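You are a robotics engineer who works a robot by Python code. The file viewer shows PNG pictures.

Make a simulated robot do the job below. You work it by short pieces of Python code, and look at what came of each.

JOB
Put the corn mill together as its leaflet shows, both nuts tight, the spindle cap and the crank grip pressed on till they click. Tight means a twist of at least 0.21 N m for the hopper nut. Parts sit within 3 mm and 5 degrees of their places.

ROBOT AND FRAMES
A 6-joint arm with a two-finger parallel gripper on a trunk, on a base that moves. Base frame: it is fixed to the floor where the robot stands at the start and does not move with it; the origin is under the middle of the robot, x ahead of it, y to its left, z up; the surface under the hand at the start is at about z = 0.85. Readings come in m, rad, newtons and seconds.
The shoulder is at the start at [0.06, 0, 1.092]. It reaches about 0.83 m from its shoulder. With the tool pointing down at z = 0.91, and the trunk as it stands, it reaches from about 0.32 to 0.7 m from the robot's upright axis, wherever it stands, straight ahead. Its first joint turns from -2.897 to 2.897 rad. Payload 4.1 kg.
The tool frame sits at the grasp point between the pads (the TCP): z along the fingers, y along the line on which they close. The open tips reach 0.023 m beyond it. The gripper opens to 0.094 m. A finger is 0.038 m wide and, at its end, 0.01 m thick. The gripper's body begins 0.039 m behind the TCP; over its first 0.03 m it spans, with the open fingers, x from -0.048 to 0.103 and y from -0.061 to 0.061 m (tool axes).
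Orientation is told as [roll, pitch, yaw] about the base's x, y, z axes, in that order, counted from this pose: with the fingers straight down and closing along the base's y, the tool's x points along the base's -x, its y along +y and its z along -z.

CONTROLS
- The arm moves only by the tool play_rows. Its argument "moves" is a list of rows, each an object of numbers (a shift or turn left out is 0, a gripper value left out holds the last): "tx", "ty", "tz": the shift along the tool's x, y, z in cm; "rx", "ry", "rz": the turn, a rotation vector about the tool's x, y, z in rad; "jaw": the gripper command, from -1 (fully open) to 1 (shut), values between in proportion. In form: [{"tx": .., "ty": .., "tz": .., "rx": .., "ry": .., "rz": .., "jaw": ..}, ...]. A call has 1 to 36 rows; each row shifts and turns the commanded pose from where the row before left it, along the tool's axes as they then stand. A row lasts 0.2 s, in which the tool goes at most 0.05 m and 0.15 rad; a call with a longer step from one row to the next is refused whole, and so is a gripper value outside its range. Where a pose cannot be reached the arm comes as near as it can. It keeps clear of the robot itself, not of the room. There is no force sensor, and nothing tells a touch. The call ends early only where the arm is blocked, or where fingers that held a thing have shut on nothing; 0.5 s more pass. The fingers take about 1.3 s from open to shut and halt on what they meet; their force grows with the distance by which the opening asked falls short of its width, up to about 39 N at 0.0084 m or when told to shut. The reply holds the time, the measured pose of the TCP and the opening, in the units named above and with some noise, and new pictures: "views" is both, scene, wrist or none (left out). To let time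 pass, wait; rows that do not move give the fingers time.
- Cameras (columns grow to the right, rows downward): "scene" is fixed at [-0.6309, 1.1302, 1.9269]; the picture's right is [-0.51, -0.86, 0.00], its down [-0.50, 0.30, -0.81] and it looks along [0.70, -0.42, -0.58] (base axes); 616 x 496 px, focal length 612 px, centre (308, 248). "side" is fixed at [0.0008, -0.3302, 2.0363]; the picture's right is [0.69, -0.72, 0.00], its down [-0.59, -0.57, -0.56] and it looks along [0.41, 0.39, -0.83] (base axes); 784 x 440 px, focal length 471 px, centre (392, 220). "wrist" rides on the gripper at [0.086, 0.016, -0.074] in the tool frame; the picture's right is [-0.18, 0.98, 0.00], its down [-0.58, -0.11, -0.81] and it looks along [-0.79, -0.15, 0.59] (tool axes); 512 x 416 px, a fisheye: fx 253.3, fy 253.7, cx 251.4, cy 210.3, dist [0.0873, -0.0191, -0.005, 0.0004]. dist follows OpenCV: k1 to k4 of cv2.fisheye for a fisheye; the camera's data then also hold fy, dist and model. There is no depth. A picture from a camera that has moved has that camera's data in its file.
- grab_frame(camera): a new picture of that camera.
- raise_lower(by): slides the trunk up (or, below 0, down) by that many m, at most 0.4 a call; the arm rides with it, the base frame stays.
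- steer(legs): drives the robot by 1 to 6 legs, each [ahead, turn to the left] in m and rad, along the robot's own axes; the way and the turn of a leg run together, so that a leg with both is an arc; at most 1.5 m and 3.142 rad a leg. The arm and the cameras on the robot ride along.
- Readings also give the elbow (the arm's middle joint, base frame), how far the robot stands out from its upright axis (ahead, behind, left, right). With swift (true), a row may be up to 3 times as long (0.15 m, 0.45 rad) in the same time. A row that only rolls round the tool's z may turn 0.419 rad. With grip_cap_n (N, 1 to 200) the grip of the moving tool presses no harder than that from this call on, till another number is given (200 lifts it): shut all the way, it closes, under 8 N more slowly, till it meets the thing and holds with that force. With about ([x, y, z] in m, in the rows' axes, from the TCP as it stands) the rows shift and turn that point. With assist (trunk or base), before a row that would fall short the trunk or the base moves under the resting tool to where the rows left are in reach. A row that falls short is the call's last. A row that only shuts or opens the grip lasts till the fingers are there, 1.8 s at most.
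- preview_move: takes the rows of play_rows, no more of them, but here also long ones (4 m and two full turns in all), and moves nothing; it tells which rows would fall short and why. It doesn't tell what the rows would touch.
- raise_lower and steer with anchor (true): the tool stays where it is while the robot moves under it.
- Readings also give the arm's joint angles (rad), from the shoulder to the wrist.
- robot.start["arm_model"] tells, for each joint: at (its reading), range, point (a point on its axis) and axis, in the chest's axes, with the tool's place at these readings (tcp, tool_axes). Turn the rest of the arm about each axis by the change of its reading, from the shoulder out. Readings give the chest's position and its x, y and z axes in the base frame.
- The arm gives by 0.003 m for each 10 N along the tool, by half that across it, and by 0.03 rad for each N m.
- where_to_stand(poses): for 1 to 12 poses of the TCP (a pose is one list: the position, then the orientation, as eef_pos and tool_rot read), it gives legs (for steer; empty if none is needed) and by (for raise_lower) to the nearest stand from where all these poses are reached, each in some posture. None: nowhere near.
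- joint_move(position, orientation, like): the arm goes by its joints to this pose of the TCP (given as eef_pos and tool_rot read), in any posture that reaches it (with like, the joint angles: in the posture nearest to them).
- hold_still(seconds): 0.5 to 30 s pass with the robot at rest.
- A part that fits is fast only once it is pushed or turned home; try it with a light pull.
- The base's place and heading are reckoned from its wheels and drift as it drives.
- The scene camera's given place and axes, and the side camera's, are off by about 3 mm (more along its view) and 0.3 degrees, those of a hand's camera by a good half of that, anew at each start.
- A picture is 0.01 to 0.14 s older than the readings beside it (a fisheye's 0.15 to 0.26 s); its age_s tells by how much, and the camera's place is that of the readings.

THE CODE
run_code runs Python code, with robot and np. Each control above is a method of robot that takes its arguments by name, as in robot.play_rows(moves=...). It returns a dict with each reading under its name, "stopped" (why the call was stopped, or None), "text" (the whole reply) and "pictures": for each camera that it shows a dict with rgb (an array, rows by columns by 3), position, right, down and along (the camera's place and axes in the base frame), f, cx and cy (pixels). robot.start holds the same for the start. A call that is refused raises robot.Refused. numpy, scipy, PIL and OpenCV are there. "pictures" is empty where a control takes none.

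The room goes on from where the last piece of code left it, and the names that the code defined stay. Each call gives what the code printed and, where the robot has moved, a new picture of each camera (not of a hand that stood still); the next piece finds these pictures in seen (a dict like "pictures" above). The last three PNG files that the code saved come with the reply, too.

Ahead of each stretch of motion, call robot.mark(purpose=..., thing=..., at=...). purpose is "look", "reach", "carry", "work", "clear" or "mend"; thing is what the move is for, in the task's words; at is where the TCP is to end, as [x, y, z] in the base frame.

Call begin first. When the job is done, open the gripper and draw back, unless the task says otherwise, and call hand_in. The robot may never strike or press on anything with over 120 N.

Request:
begin()

```text
The code runs in /workdir/runs/start0.
time_s: 0.0
eef_pos: [0.4214, -0.0878, 1.2357]
tool_rot: [0.001, 0.001, -0.001]
grip_width: 0.0938
joint angles: [0.237, -0.009, 0.0, 1.663, 0.0, 1.487, -0.237]
elbow: [0.0916, -0.011, 1.4023]
trunk travel left (down, up): [-0.522, 0.068]
robot x, y, heading: [0.0003, 0.0032, -0.001]
stands out: [0.47, 0.255, 0.291, 0.268]
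chest position: [-0.0006, 0.0003, 1.0932]
chest axes: [[1.0, 0.0, 0.0], [0.0, 1.0, 0.0], [0.0, 0.0, 1.0]]
at 0 s; pictures: scene, wrist, side
```

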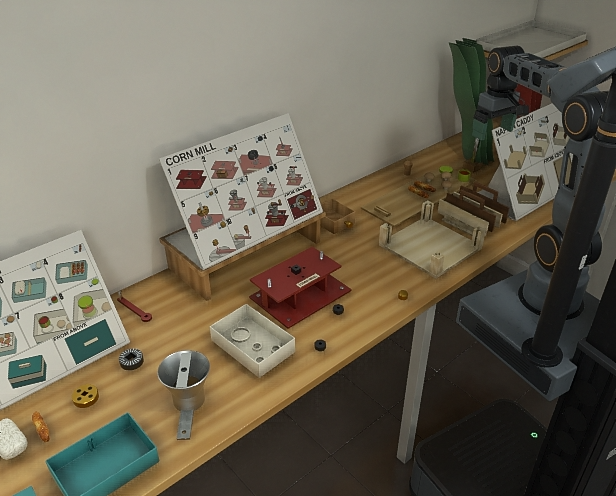

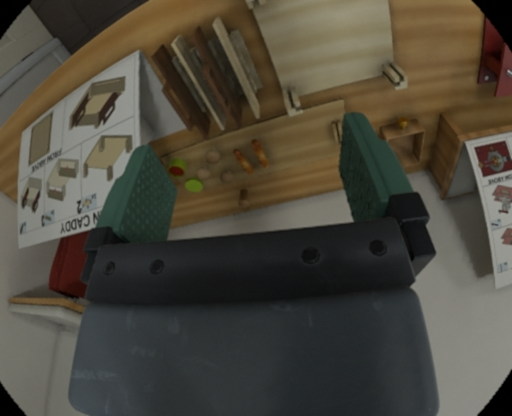

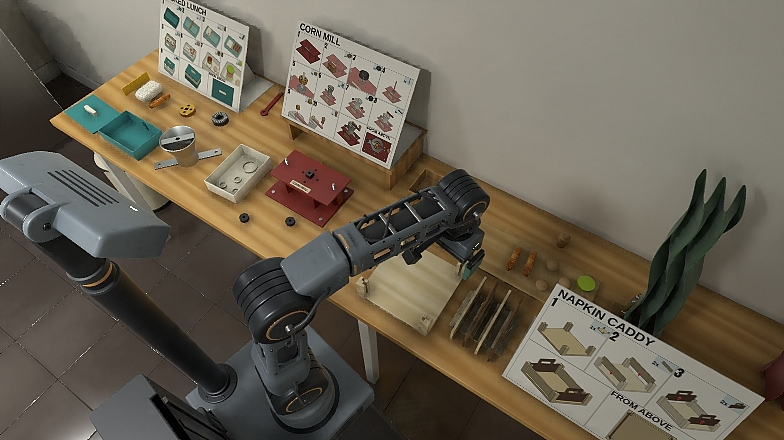

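```python
import cv2, os
from PIL import Image
s=robot.start
print({k:(v if k not in('pictures',) else None) for k,v in s.items()})
for k,p in s['pictures'].items():
    print(k,{a:b for a,b in p.items() if a!='rgb'},p['rgb'].shape)
def crop(img,box,sc,name):
    x0,y0,x1,y1=box
    c=img[y0:y1,x0:x1]
    c=cv2.resize(c,None,fx=sc,fy=sc,interpolation=cv2.INTER_CUBIC)
    Image.fromarray(c).save(name)
crop(s['pictures']['scene']['rgb'],(150,100,340,280),6,'a.png')
crop(s['pictures']['side']['rgb'],(270,10,440,180),6,'b.png')
crop(s['pictures']['side']['rgb'],(130,80,370,240),5,'c.png')
print(os.getcwd())
```

```text
{'stopped': None, 'text': 'time_s: 0.0\neef_pos: [0.4214, -0.0878, 1.2357]\ntool_rot: [0.001, 0.001, -0.001]\ngrip_width: 0.0938\njoint angles: [0.237, -0.009, 0.0, 1.663, 0.0, 1.487, -0.237]\nelbow: [0.0916, -0.011, 1.4023]\ntrunk travel left (down, up): [-0.522, 0.068]\nrobot x, y, heading: [0.0003, 0.0032, -0.001]\nstands out: [0.47, 0.255, 0.291, 0.268]\nchest position: [-0.0006, 0.0003, 1.0932]\nchest axes: [[1.0, 0.0, 0.0], [0.0, 1.0, 0.0], [0.0, 0.0, 1.0]]', 'time_s': 0.0, 'eef_pos': [0.4214, -0.0878, 1.2357], 'tool_rot': [0.001, 0.001, -0.001], 'grip_width': 0.0938, 'joint angles': [0.237, -0.009, 0.0, 1.663, 0.0, 1.487, -0.237], 'elbow': [0.0916, -0.011, 1.4023], 'trunk travel left (down, up)': [-0.522, 0.068], 'robot x, y, heading': [0.0003, 0.0032, -0.001], 'stands out': [0.47, 0.255, 0.291, 0.268], 'chest position': [-0.0006, 0.0003, 1.0932], 'chest axes': [[1.0, 0.0, 0.0], [0.0, 1.0, 0.0], [0.0, 0.0, 1.0]], 'pictures': None, 'arm_model': {'at': [0.23789, -0.00925, 0.0, 1.66382, -0.00017, 1.4872, -0.23789], 'range': [[-2.86234, 2.86234], [-1.46608, 2.05949], [0.0, 0.0], [0.03491, 2.56563], [-2.86234, 2.86234], [-2.00713, 2.00713], [-3.00197, 3.00197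]], 'point': [[0.06, 0.0, -0.1608], [0.06, 0.0, 0.0001], [0.0592, 0.0002, 0.0937], [0.0924, -0.0079, 0.3126], [0.1997, -0.0339, 0.3397], [0.4216, -0.0877, 0.3205], [0.4216, -0.0877, 0.2505]], 'axis': [[0.0, 0.0, -1.0], [0.2356, 0.9718, 0.0], [0.0, 0.0, 0.0], [0.2356, 0.9718, 0.0], [0.9684, -0.2348, -0.0836], [0.2356, 0.9718, -0.0001], [-0.0001, 0.0, -1.0]], 'slides': [False, False, False, False, False, False, False], 'tcp': [0.4215, -0.0877, 0.1435], 'tool_axes': [[-1.0, 0.0, 0.0001], [0.0, 1.0, 0.0], [-0.0001, 0.0, -1.0]]}}
scene {'position': array([-0.6309,  1.1302,  1.9269]), 'right': array([-0.5132, -0.8583,  0.    ]), 'down': array([-0.5002,  0.2991, -0.8126]), 'along': array([ 0.6974, -0.417 , -0.5828]), 'f': 612.1, 'cx': 308.0, 'cy': 248.0, 'age_s': 0.116} (496, 616, 3)
wrist {'position': array([ 0.3331, -0.0731,  1.3097]), 'right': array([ 1.844e-01,  9.829e-01, -5.000e-04]), 'down': array([ 0.5829, -0.1089,  0.8052]), 'along': array([ 0.7913, -0.1488, -0.593 ]), 'f': 253.3, 'cx': 251.4, 'cy': 210.3, 'fy': 253.7, 'dist': array([ 0.0873, -0.0191, -0.005 ,  0.0004]), 'model': 'fisheye', 'age_s': 0.234} (416, 512, 3)
side {'position': array([ 8.0000e-04, -3.3020e-01,  2.0363e+00]), 'right': array([ 0.6941, -0.7199,  0.    ]), 'down': array([-0.595 , -0.5737, -0.5629]), 'along': array([ 0.4052,  0.3907, -0.8265]), 'f': 471.3, 'cx': 392.0, 'cy': 220.0, 'age_s': 0.061} (440, 784, 3)
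/workdir/runs/start0
at 0 s; pictures: a.png, b.png, c.png
```

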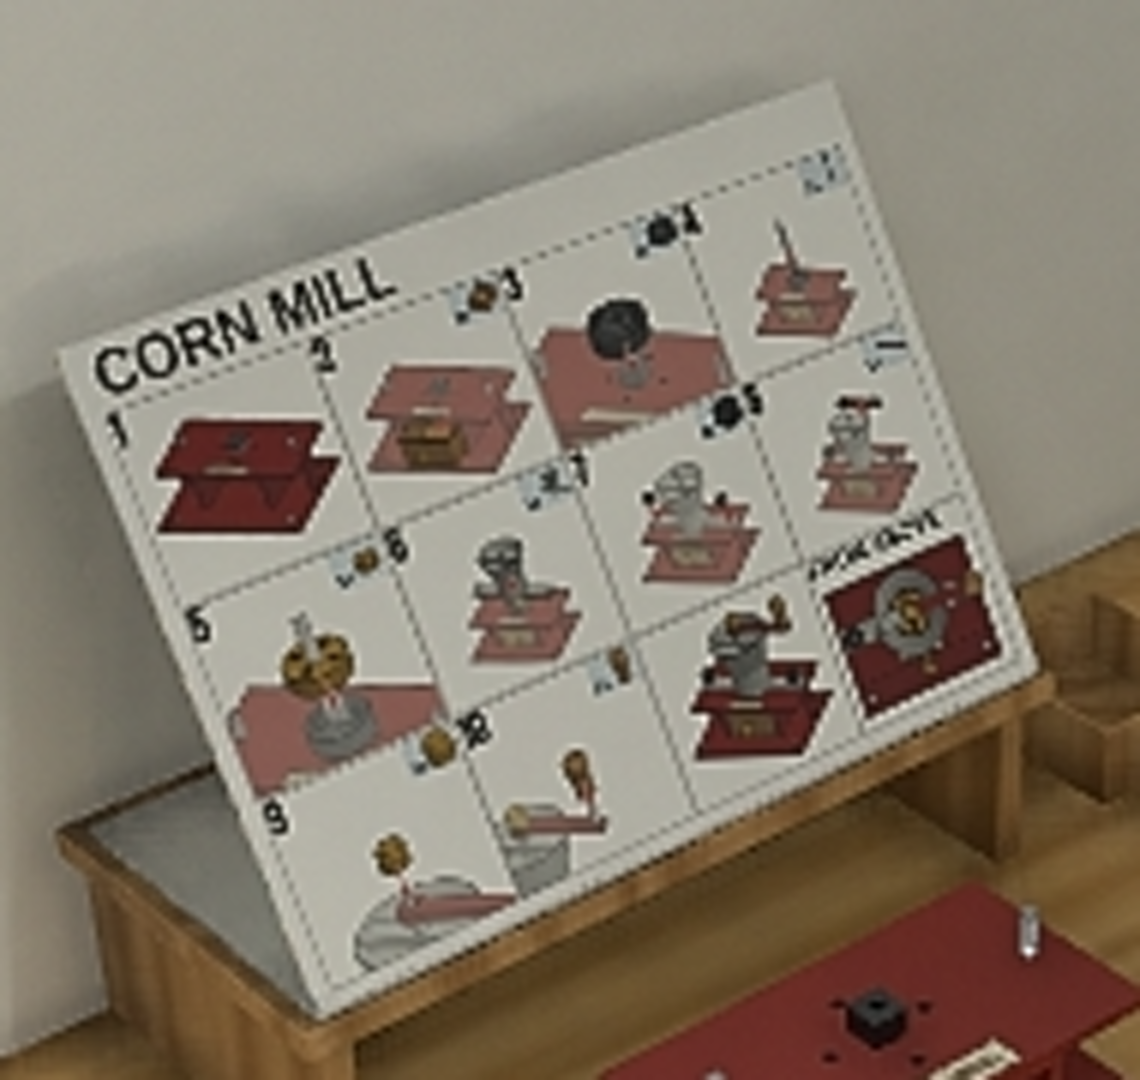

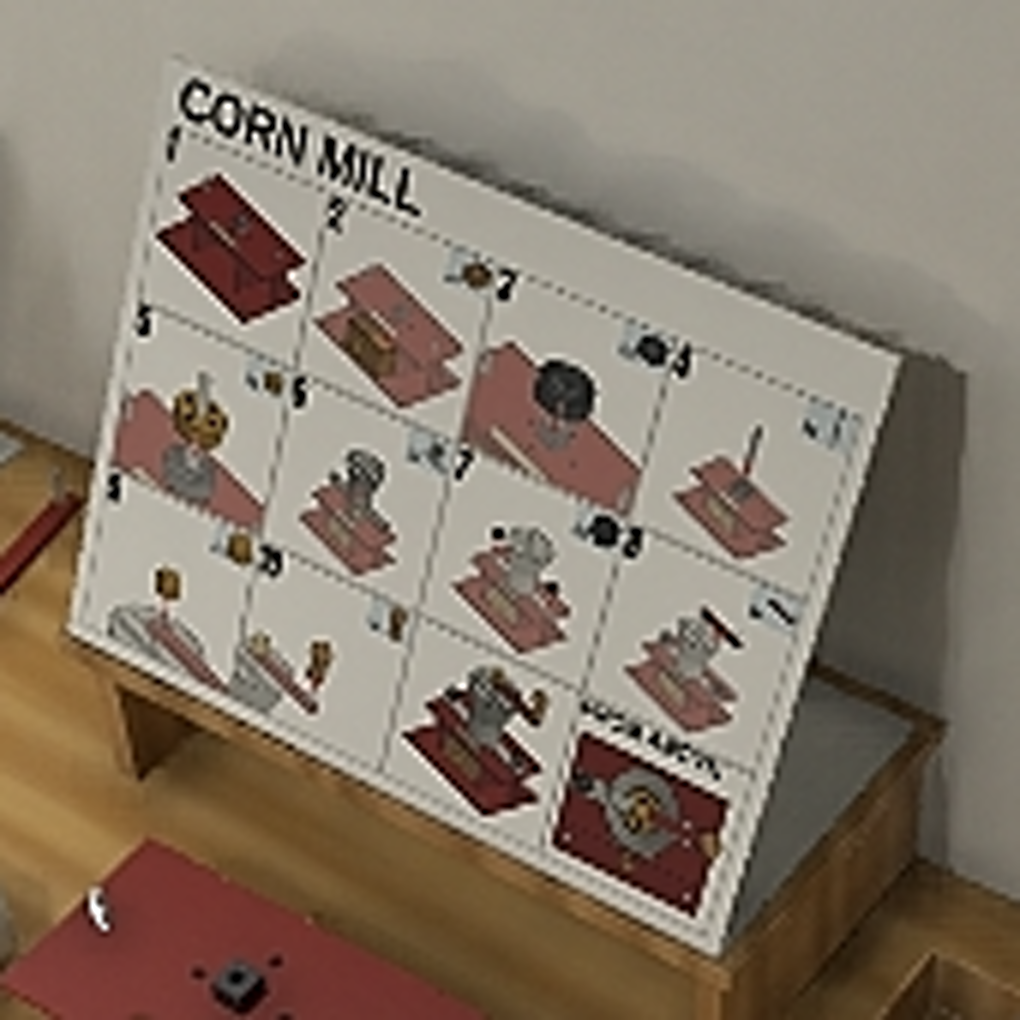

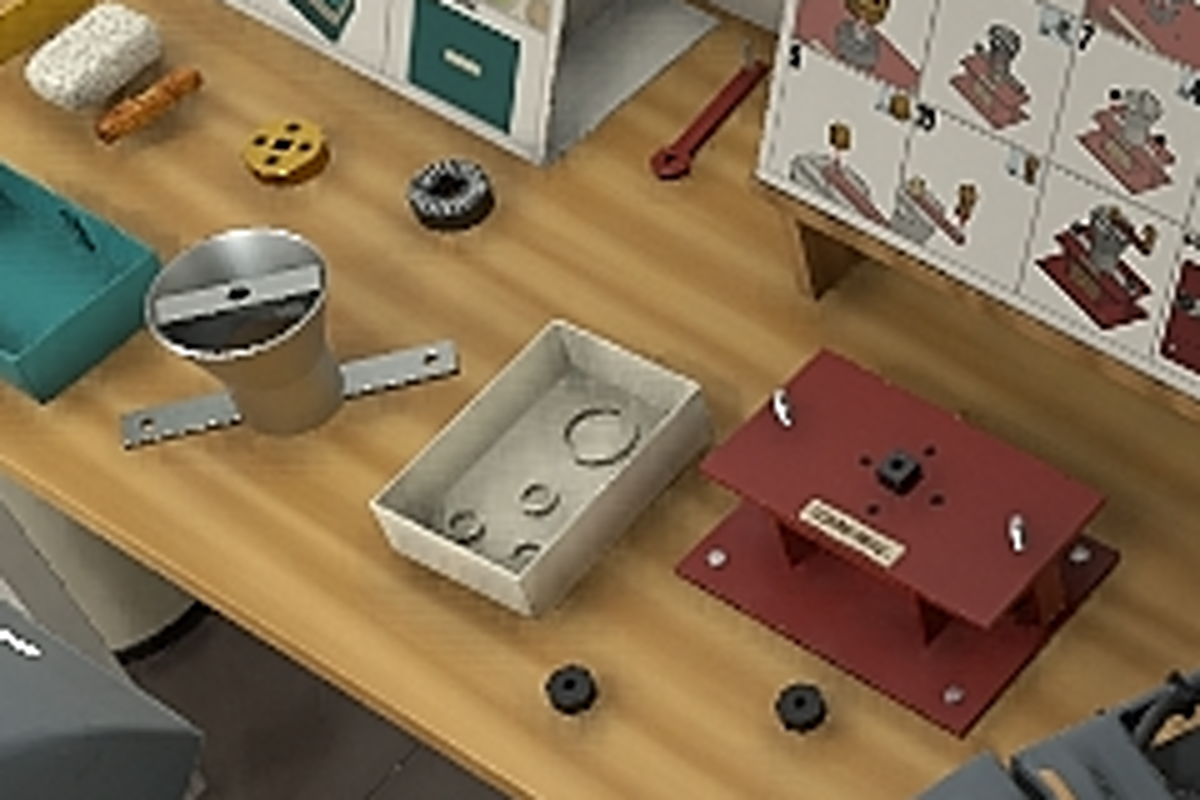

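```python
def avg(cam,n=8):
    ims=[]
    for i in range(n):
        r=robot.grab_frame(camera=cam)
        p=r['pictures'][cam]
        ims.append(p['rgb'].astype(np.float32))
    q=dict(p); q['rgb']=np.clip(np.mean(ims,0)+.5,0,255).astype(np.uint8); q['fl']=np.mean(ims,0)
    return q
S0=avg('scene',12); D0=avg('side',12); W0=avg('wrist',12)
r=robot.grab_frame(camera='wrist'); print(r['text'])
crop(S0['rgb'],(300,130,520,320),5,'a.png')
crop(D0['rgb'],(380,150,620,330),5,'b.png')
crop(W0['rgb'],(130,0,512,300),3,'c.png')
```

```text
taken
at 0 s; pictures: a.png, b.png, c.png
```

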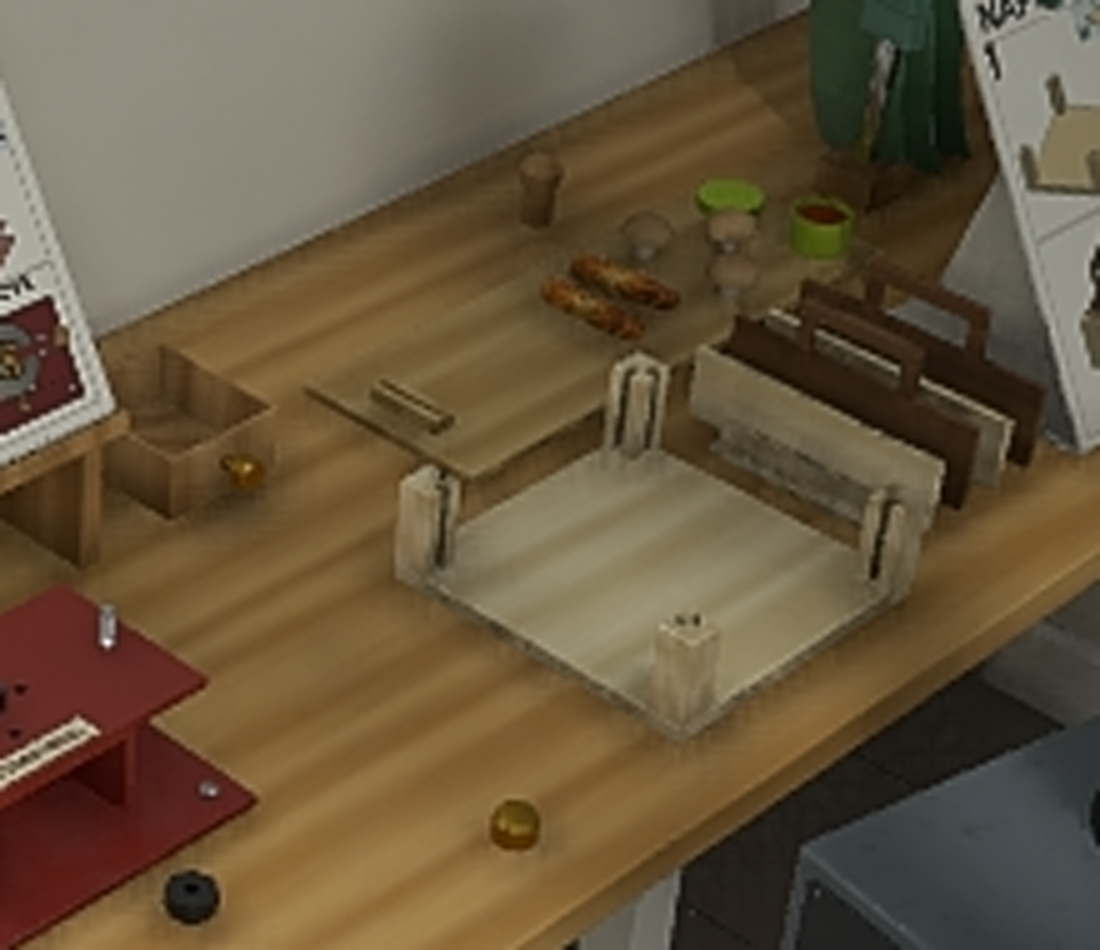

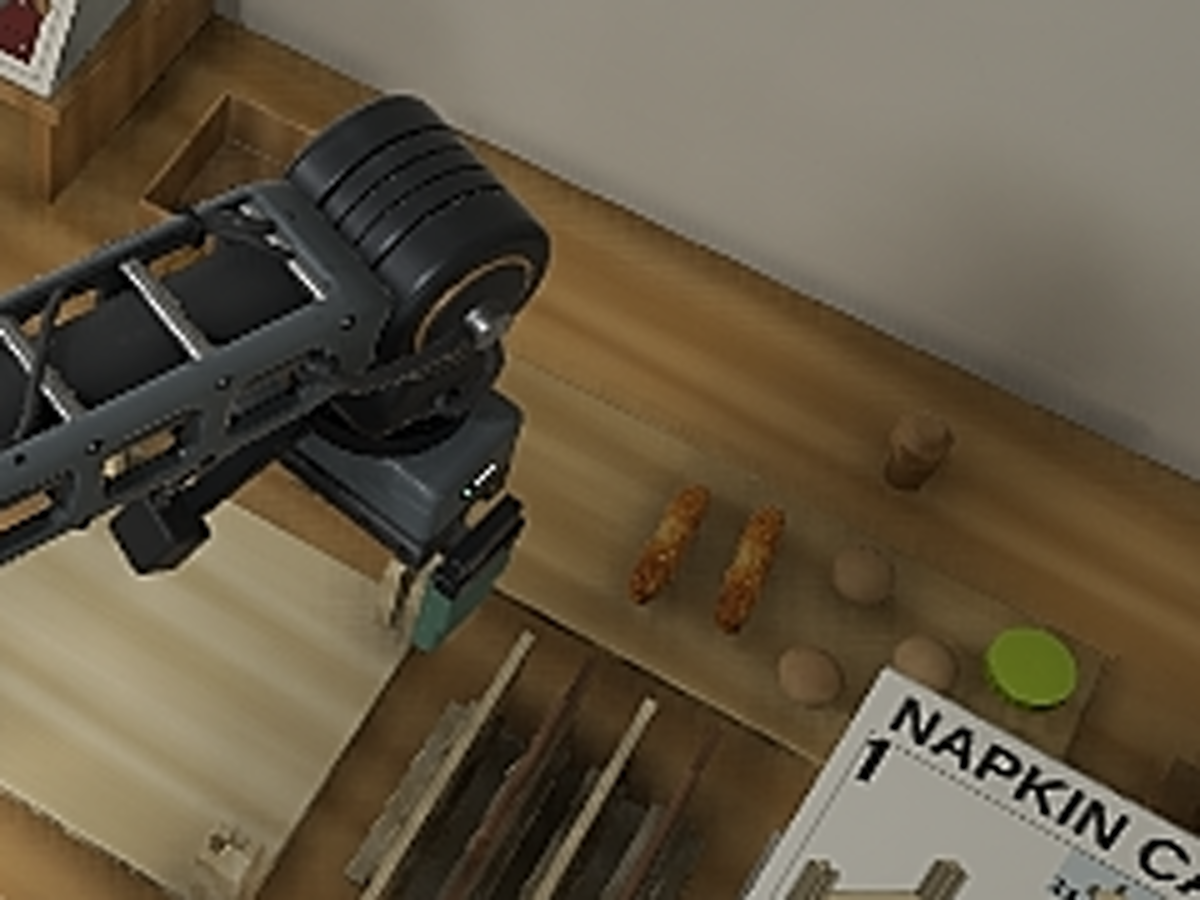

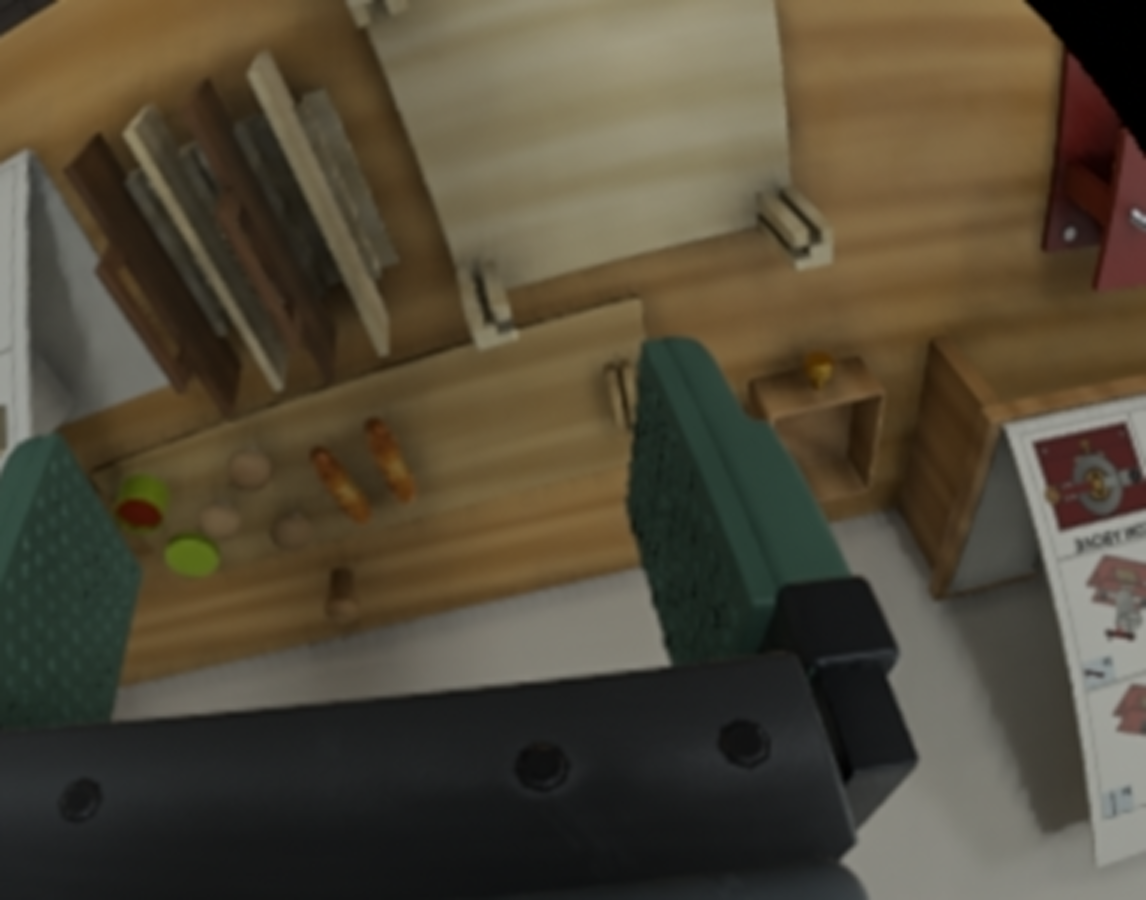

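```python
crop(S0['rgb'],(440,110,530,200),10,'a.png')
crop(D0['rgb'],(580,250,690,350),9,'b.png')
# rectify leaflet
def rect(img,pts,W=1400,H=1100):
    M=cv2.getPerspectiveTransform(np.float32(pts),np.float32([[0,0],[W,0],[W,H],[0,H]]))
    return cv2.warpPerspective(img,M,(W,H),flags=cv2.INTER_LANCZOS4)
a=rect(S0['rgb'],[(150+57/6,100+350/6),(150+830/6,100+78/6),(150+1043/6,100+672/6),(150+318/6,100+1020/6)])
Image.fromarray(a).save('c.png')
```

```text
at 0 s; pictures: a.png, b.png, c.png
```

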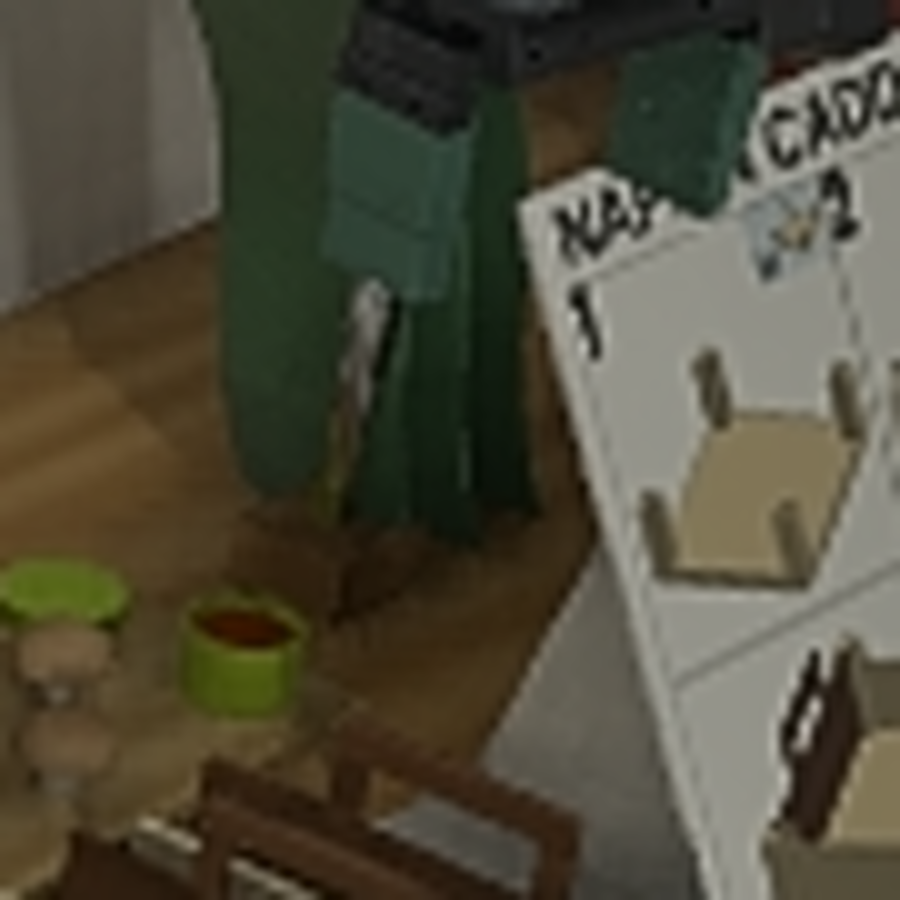

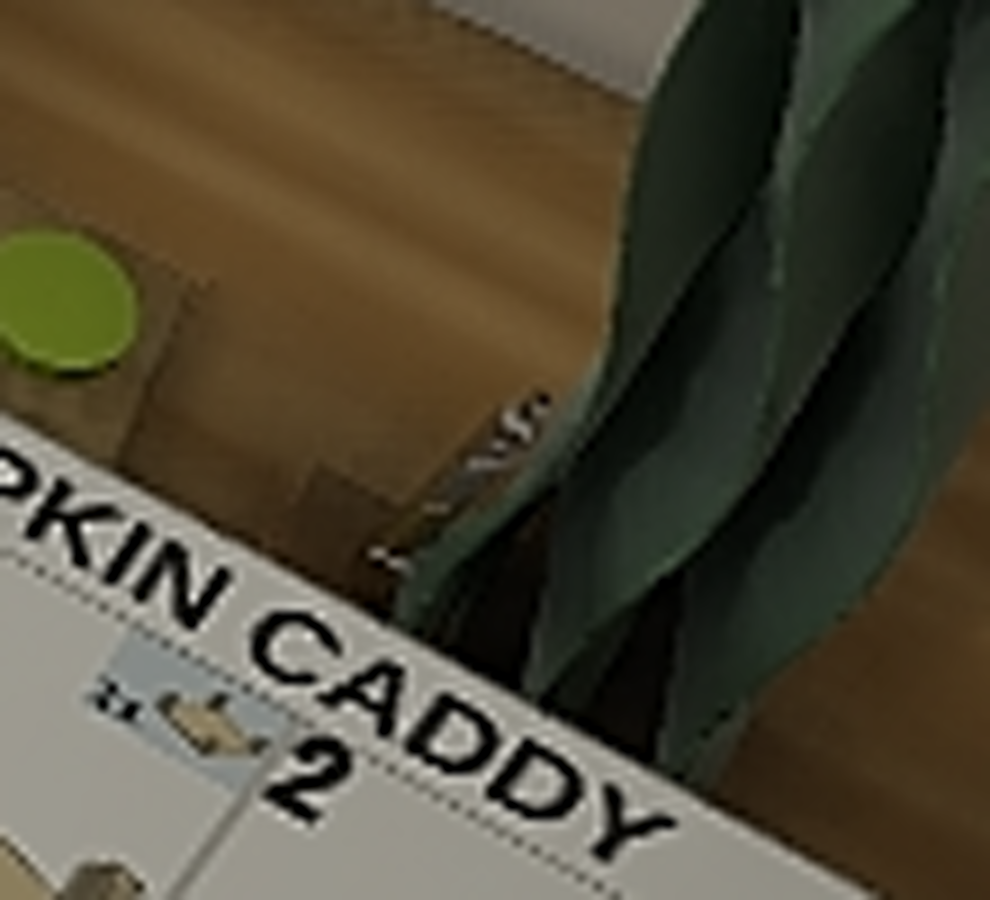

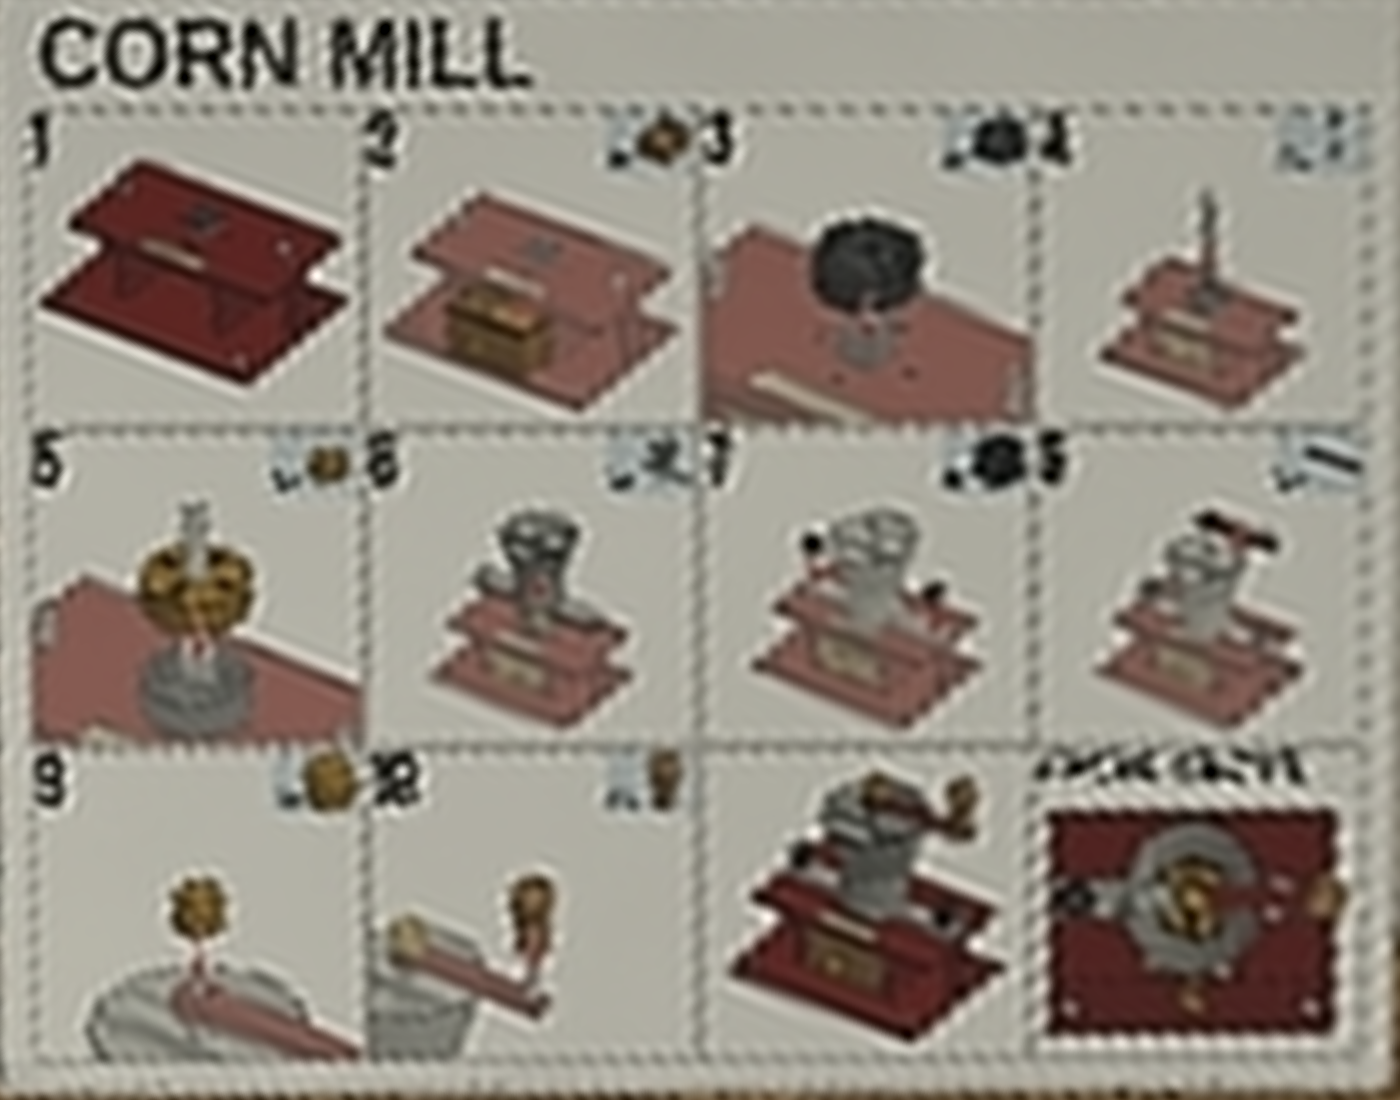

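```python
from scipy.spatial.transform import Rotation as Rot
np.set_printoptions(precision=4,suppress=True,linewidth=150)
def camR(p):
    M=np.array([p['right'],p['down'],p['along']],float)
    U,_,Vt=np.linalg.svd(M); return U@Vt
def proj(p,X):
    X=np.atleast_2d(np.asarray(X,float)); c=(X-p['position'])@camR(p).T
    if p.get('model')=='fisheye':
        r=np.hypot(c[:,0],c[:,1]); th=np.arctan2(r,c[:,2]); k=p['dist']
        td=th*(1+k[0]*th**2+k[1]*th**4+k[2]*th**6+k[3]*th**8); sc=td/np.maximum(r,1e-12)
        return np.stack([p['cx']+p['f']*c[:,0]*sc,p['cy']+p['fy']*c[:,1]*sc],1)
    return np.stack([p['cx']+p['f']*c[:,0]/c[:,2],p['cy']+p['f']*c[:,1]/c[:,2]],1)
def ray(p,uv):
    u,v=uv
    if p.get('model')=='fisheye':
        x=(u-p['cx'])/p['f']; y=(v-p['cy'])/p['fy']; td=np.hypot(x,y); th=td; k=p['dist']
        for i in range(20):
            f=th*(1+k[0]*th**2+k[1]*th**4+k[2]*th**6+k[3]*th**8)-td
            th-=f/(1+3*k[0]*th**2+5*k[1]*th**4+7*k[2]*th**6+9*k[3]*th**8)
        d=np.array([x/td*np.sin(th),y/td*np.sin(th),np.cos(th)])
    else:
        d=np.array([(u-p['cx'])/p['f'],(v-p['cy'])/p['f'],1.]); d/=np.linalg.norm(d)
    return camR(p).T@d
def onz(p,uv,z):
    d=ray(p,uv); return p['position']+d*(z-p['position'][2])/d[2]
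def tri(*obs):
    A=np.zeros((3,3));b=np.zeros(3)
    for p,uv in obs:
        d=ray(p,uv);M=np.eye(3)-np.outer(d,d);A+=M;b+=M@p['position']
    X=np.linalg.solve(A,b)
    return X,[np.round(proj(p,X)[0]-uv,1) for p,uv in obs]
def zoom(p,box,sc,name,pts=None,step=10,gain=1.0,lines=None,gamma=1.0):
    # pixel-index coordinates: pixel i centre is at coordinate i
    x0,y0,x1,y1=[int(round(v)) for v in box]
    src=p.get('fl',p['rgb']).astype(np.float32)
    M=np.float32([[sc,0,-x0*sc],[0,sc,-y0*sc]])
    c=cv2.warpAffine(src,M,(int((x1-x0)*sc),int((y1-y0)*sc)),flags=cv2.INTER_CUBIC)
    c=np.clip(255*(np.clip(c*gain,0,255)/255)**gamma,0,255).astype(np.uint8)
    for x in range((x0//step+1)*step,x1,step):
        X=int((x-x0)*sc); cv2.line(c,(X,0),(X,8),(255,255,0),1); cv2.putText(c,str(x),(X-12,20),0,0.4,(255,255,0),1)
    for y in range((y0//step+1)*step,y1,step):
        Y=int((y-y0)*sc); cv2.line(c,(0,Y),(8,Y),(255,255,0),1); cv2.putText(c,str(y),(10,Y+4),0,0.4,(255,255,0),1)
    if pts is not None:
        for u,v in pts: cv2.circle(c,(int(round((u-x0)*sc)),int(round((v-y0)*sc))),2,(0,255,255),-1)
    if lines is not None:
        for L in lines:
            cv2.polylines(c,[np.round((np.asarray(L)-[x0,y0])*sc*16).astype(np.int32)],False,(0,255,255),1,cv2.LINE_AA,4)
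    if name: Image.fromarray(c).save(name)
    return c
def top(p,z,xr,yr,res,name=None,step=0.05,gain=1.0,lines=None,gamma=1.0):
    # up = +x, left = +y
    xs=np.arange(xr[1],xr[0],-res); ys=np.arange(yr[1],yr[0],-res)
    XX,YY=np.meshgrid(xs,ys,indexing='ij')
    uv=proj(p,np.stack([XX.ravel(),YY.ravel(),np.full(XX.size,z)],1)).reshape(XX.shape+(2,)).astype(np.float32)
    c=cv2.remap(p.get('fl',p['rgb']).astype(np.float32),uv[...,0],uv[...,1],cv2.INTER_CUBIC)
    c=np.clip(255*(np.clip(c*gain,0,255)/255)**gamma,0,255).astype(np.uint8)
    for x in np.arange(np.ceil(xr[0]/step)*step,xr[1],step):
        Y=int(round((xr[1]-x)/res)); cv2.line(c,(0,Y),(8,Y),(255,255,0),1); cv2.putText(c,'%.3f'%x,(10,Y+4),0,0.4,(255,255,0),1)
    for y in np.arange(np.ceil(yr[0]/step)*step,yr[1],step):
        X=int(round((yr[1]-y)/res)); cv2.line(c,(X,0),(X,8),(255,255,0),1); cv2.putText(c,'%.3f'%y,(X-18,20),0,0.4,(255,255,0),1)
    if lines is not None:
        for L in lines:
            L=np.asarray(L); q=np.stack([(yr[1]-L[:,1])/res,(xr[1]-L[:,0])/res],1)
            cv2.polylines(c,[np.round(q*16).astype(np.int32)],False,(0,255,255),1,cv2.LINE_AA,4)
    if name: Image.fromarray(c).save(name)
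    return c
a=top(S0,0.85,(0.25,0.95),(-0.7,1.3),0.00125,step=0.1); b=top(D0,0.85,(0.25,0.95),(-0.7,1.3),0.00125,step=0.1)
Image.fromarray(np.vstack([a,b])).save('a.png')
zoom(S0,(235,235,365,360),8,'b.png'); zoom(D0,(230,135,365,235),8,'c.png')
```

```text
at 0 s; pictures: a.png, b.png, c.png
```

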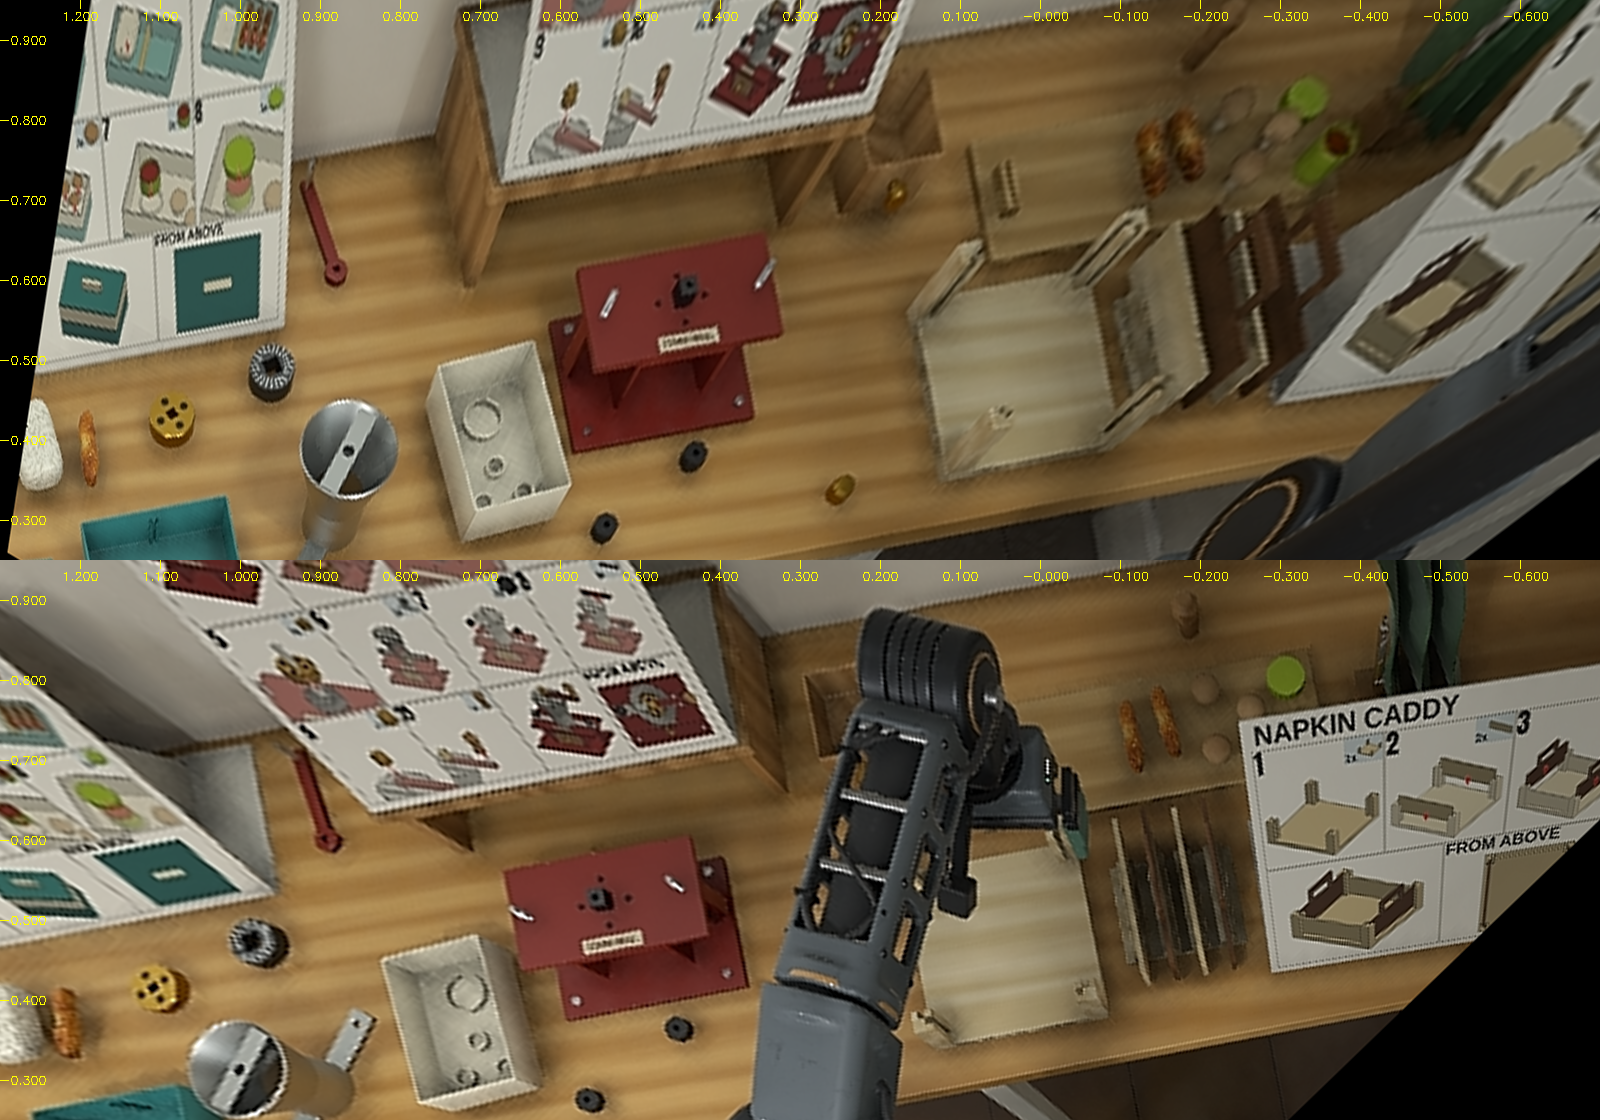

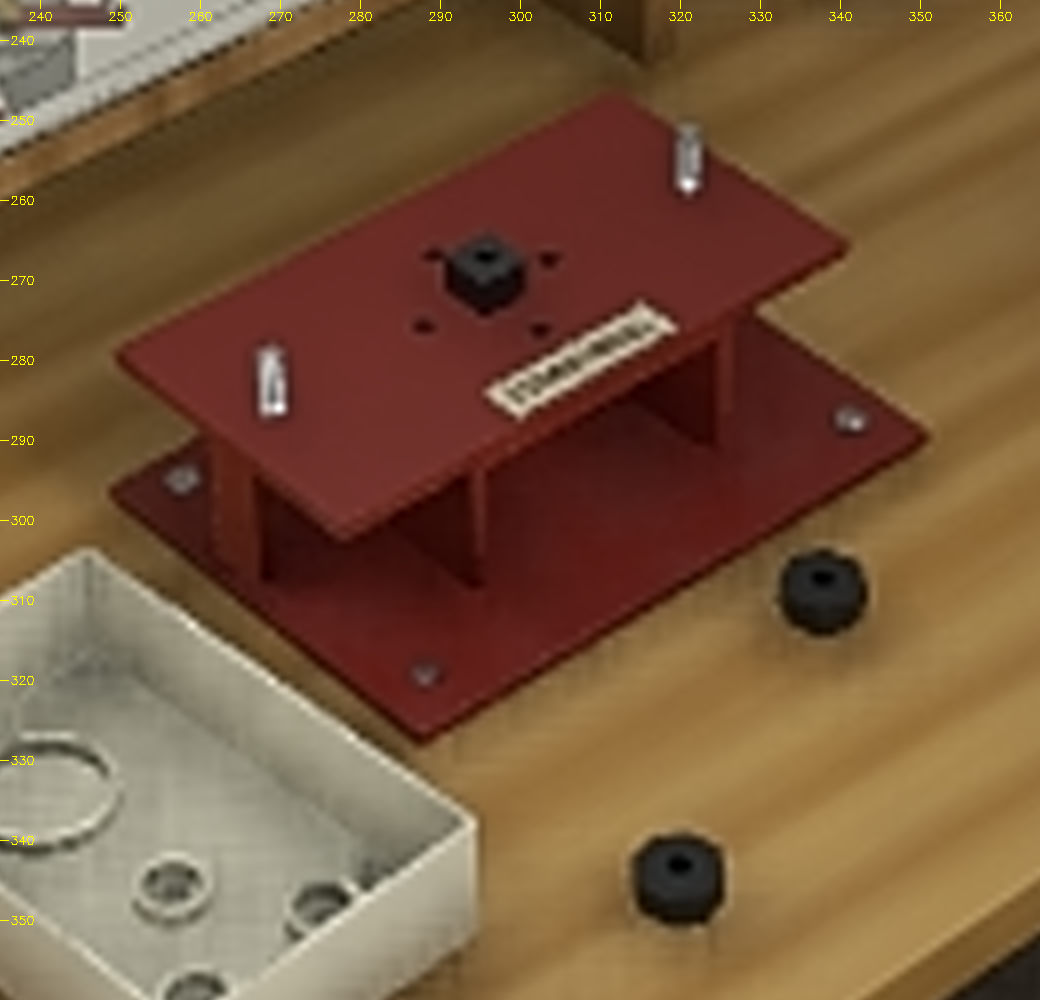

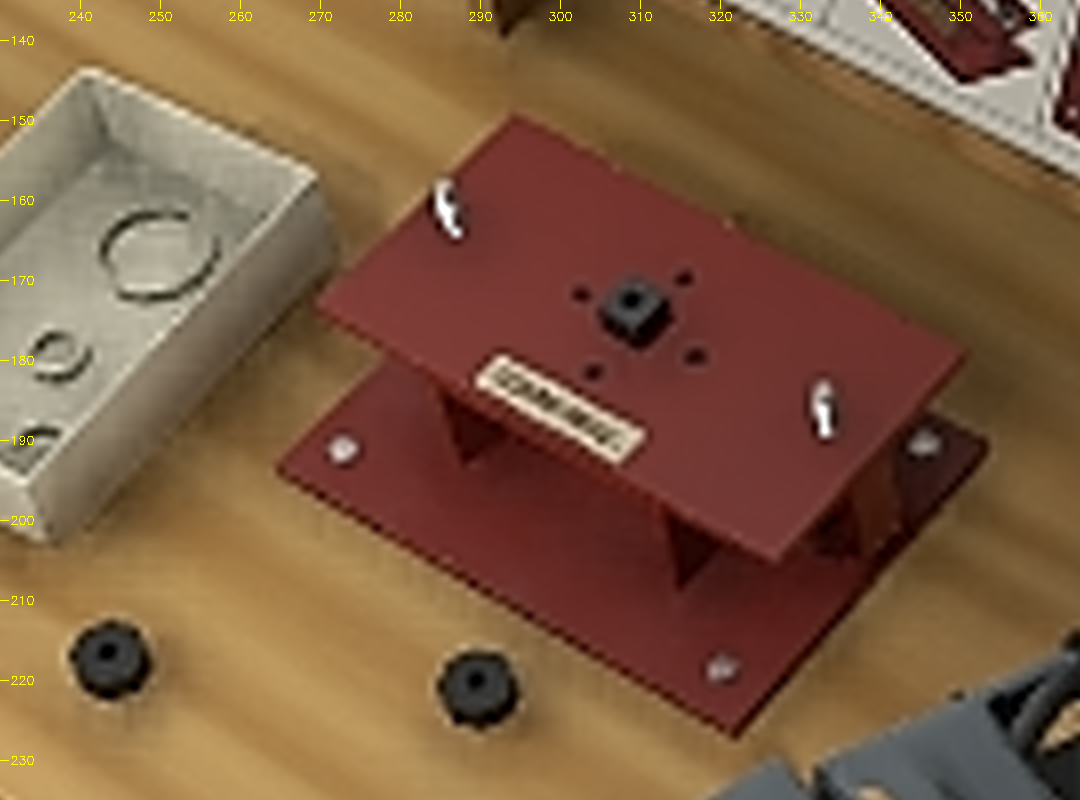

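```python
zoom(S0,(60,280,230,450),7,'a.png'); zoom(D0,(145,80,295,180),8,'b.png')
def z2(box,sc,X,Y): return (box[0]+X/sc, box[1]+Y/sc)
bs=(235,235);bd=(230,135)
pairs={'top_bl':((115,351),(516,113)),'top_br':((615,88),(967,351)),'top_fr':((850,243),(777,560)),'top_fl':((343,533),(314,303)),
'boss':((485,257),(632,299)),'hL':((424,326),(581,294)),'hB':((434,255),(684,278)),'hR':((549,260),(696,357)),'hF':((540,330),(593,372)),
'studL':((270,352),(443,187)),'studR':((690,129),(823,388)),'studLb':((274,412),(456,233)),'studRb':((688,188),(826,432)),
'sFL':((425,673),(342,448)),'sFR':((851,418),(722,668)),'b_fl':((422,738),(276,467)),'b_fr':((930,433),(735,735)),
'nut1':((823,578),(477,681)),'nut2':((680,864),(108,653))}
PT={}
for k,(a,b) in pairs.items():
    X,e=tri((S0,z2(bs,8,*a)),(D0,z2(bd,8,*b))); PT[k]=X; print(k,X,e)
```

```text
top_bl [0.5313 0.6138 0.9195] [array([0.5, 0.6]), array([ 0.1, -0.6])]
top_br [0.5733 0.3952 0.9196] [array([0.7, 0.7]), array([ 0.2, -0.9])]
top_fr [0.4567 0.3731 0.919 ] [array([0.5, 0.5]), array([ 0.2, -0.6])]
top_fl [0.4139 0.5929 0.9189] [array([0.3, 0.3]), array([ 0.1, -0.4])]
boss [0.4936 0.4943 0.936 ] [array([0.6, 0.6]), array([ 0.2, -0.7])]
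hL [0.488  0.5211 0.9216] [array([0.6, 0.6]), array([ 0.2, -0.7])]
hB [0.5208 0.4989 0.921 ] [array([0.5, 0.6]), array([ 0.2, -0.6])]
hR [0.4989 0.4666 0.9203] [array([0.6, 0.6]), array([ 0.2, -0.8])]
hF [0.4668 0.4888 0.9209] [array([0.6, 0.7]), array([ 0.2, -0.8])]
studL [0.4761 0.5838 0.944 ] [array([0.7, 0.7]), array([ 0.2, -0.8])]
studR [0.5106 0.4039 0.9446] [array([0.5, 0.5]), array([ 0.2, -0.6])]
studLb [0.4761 0.5831 0.9185] [array([0.8, 0.8]), array([ 0.2, -0.9])]
studRb [0.5094 0.4045 0.9199] [array([0.7, 0.7]), array([ 0.2, -0.9])]
sFL [0.3974 0.573  0.8624] [array([0.6, 0.6]), array([ 0.2, -0.7])]
sFR [0.4323 0.3857 0.8639] [array([0.8, 0.8]), array([ 0.3, -1. ])]
b_fl [0.3748 0.5869 0.8589] [array([0.6, 0.6]), array([ 0.2, -0.7])]
b_fr [0.4177 0.3628 0.8579] [array([0.8, 0.8]), array([ 0.3, -1. ])]
nut1 [0.3622 0.4433 0.8703] [array([0.8, 0.8]), array([ 0.3, -0.9])]
nut2 [0.2738 0.5528 0.8709] [array([0.9, 0.8]), array([ 0.3, -0.9])]
at 0 s; pictures: a.png, b.png
```

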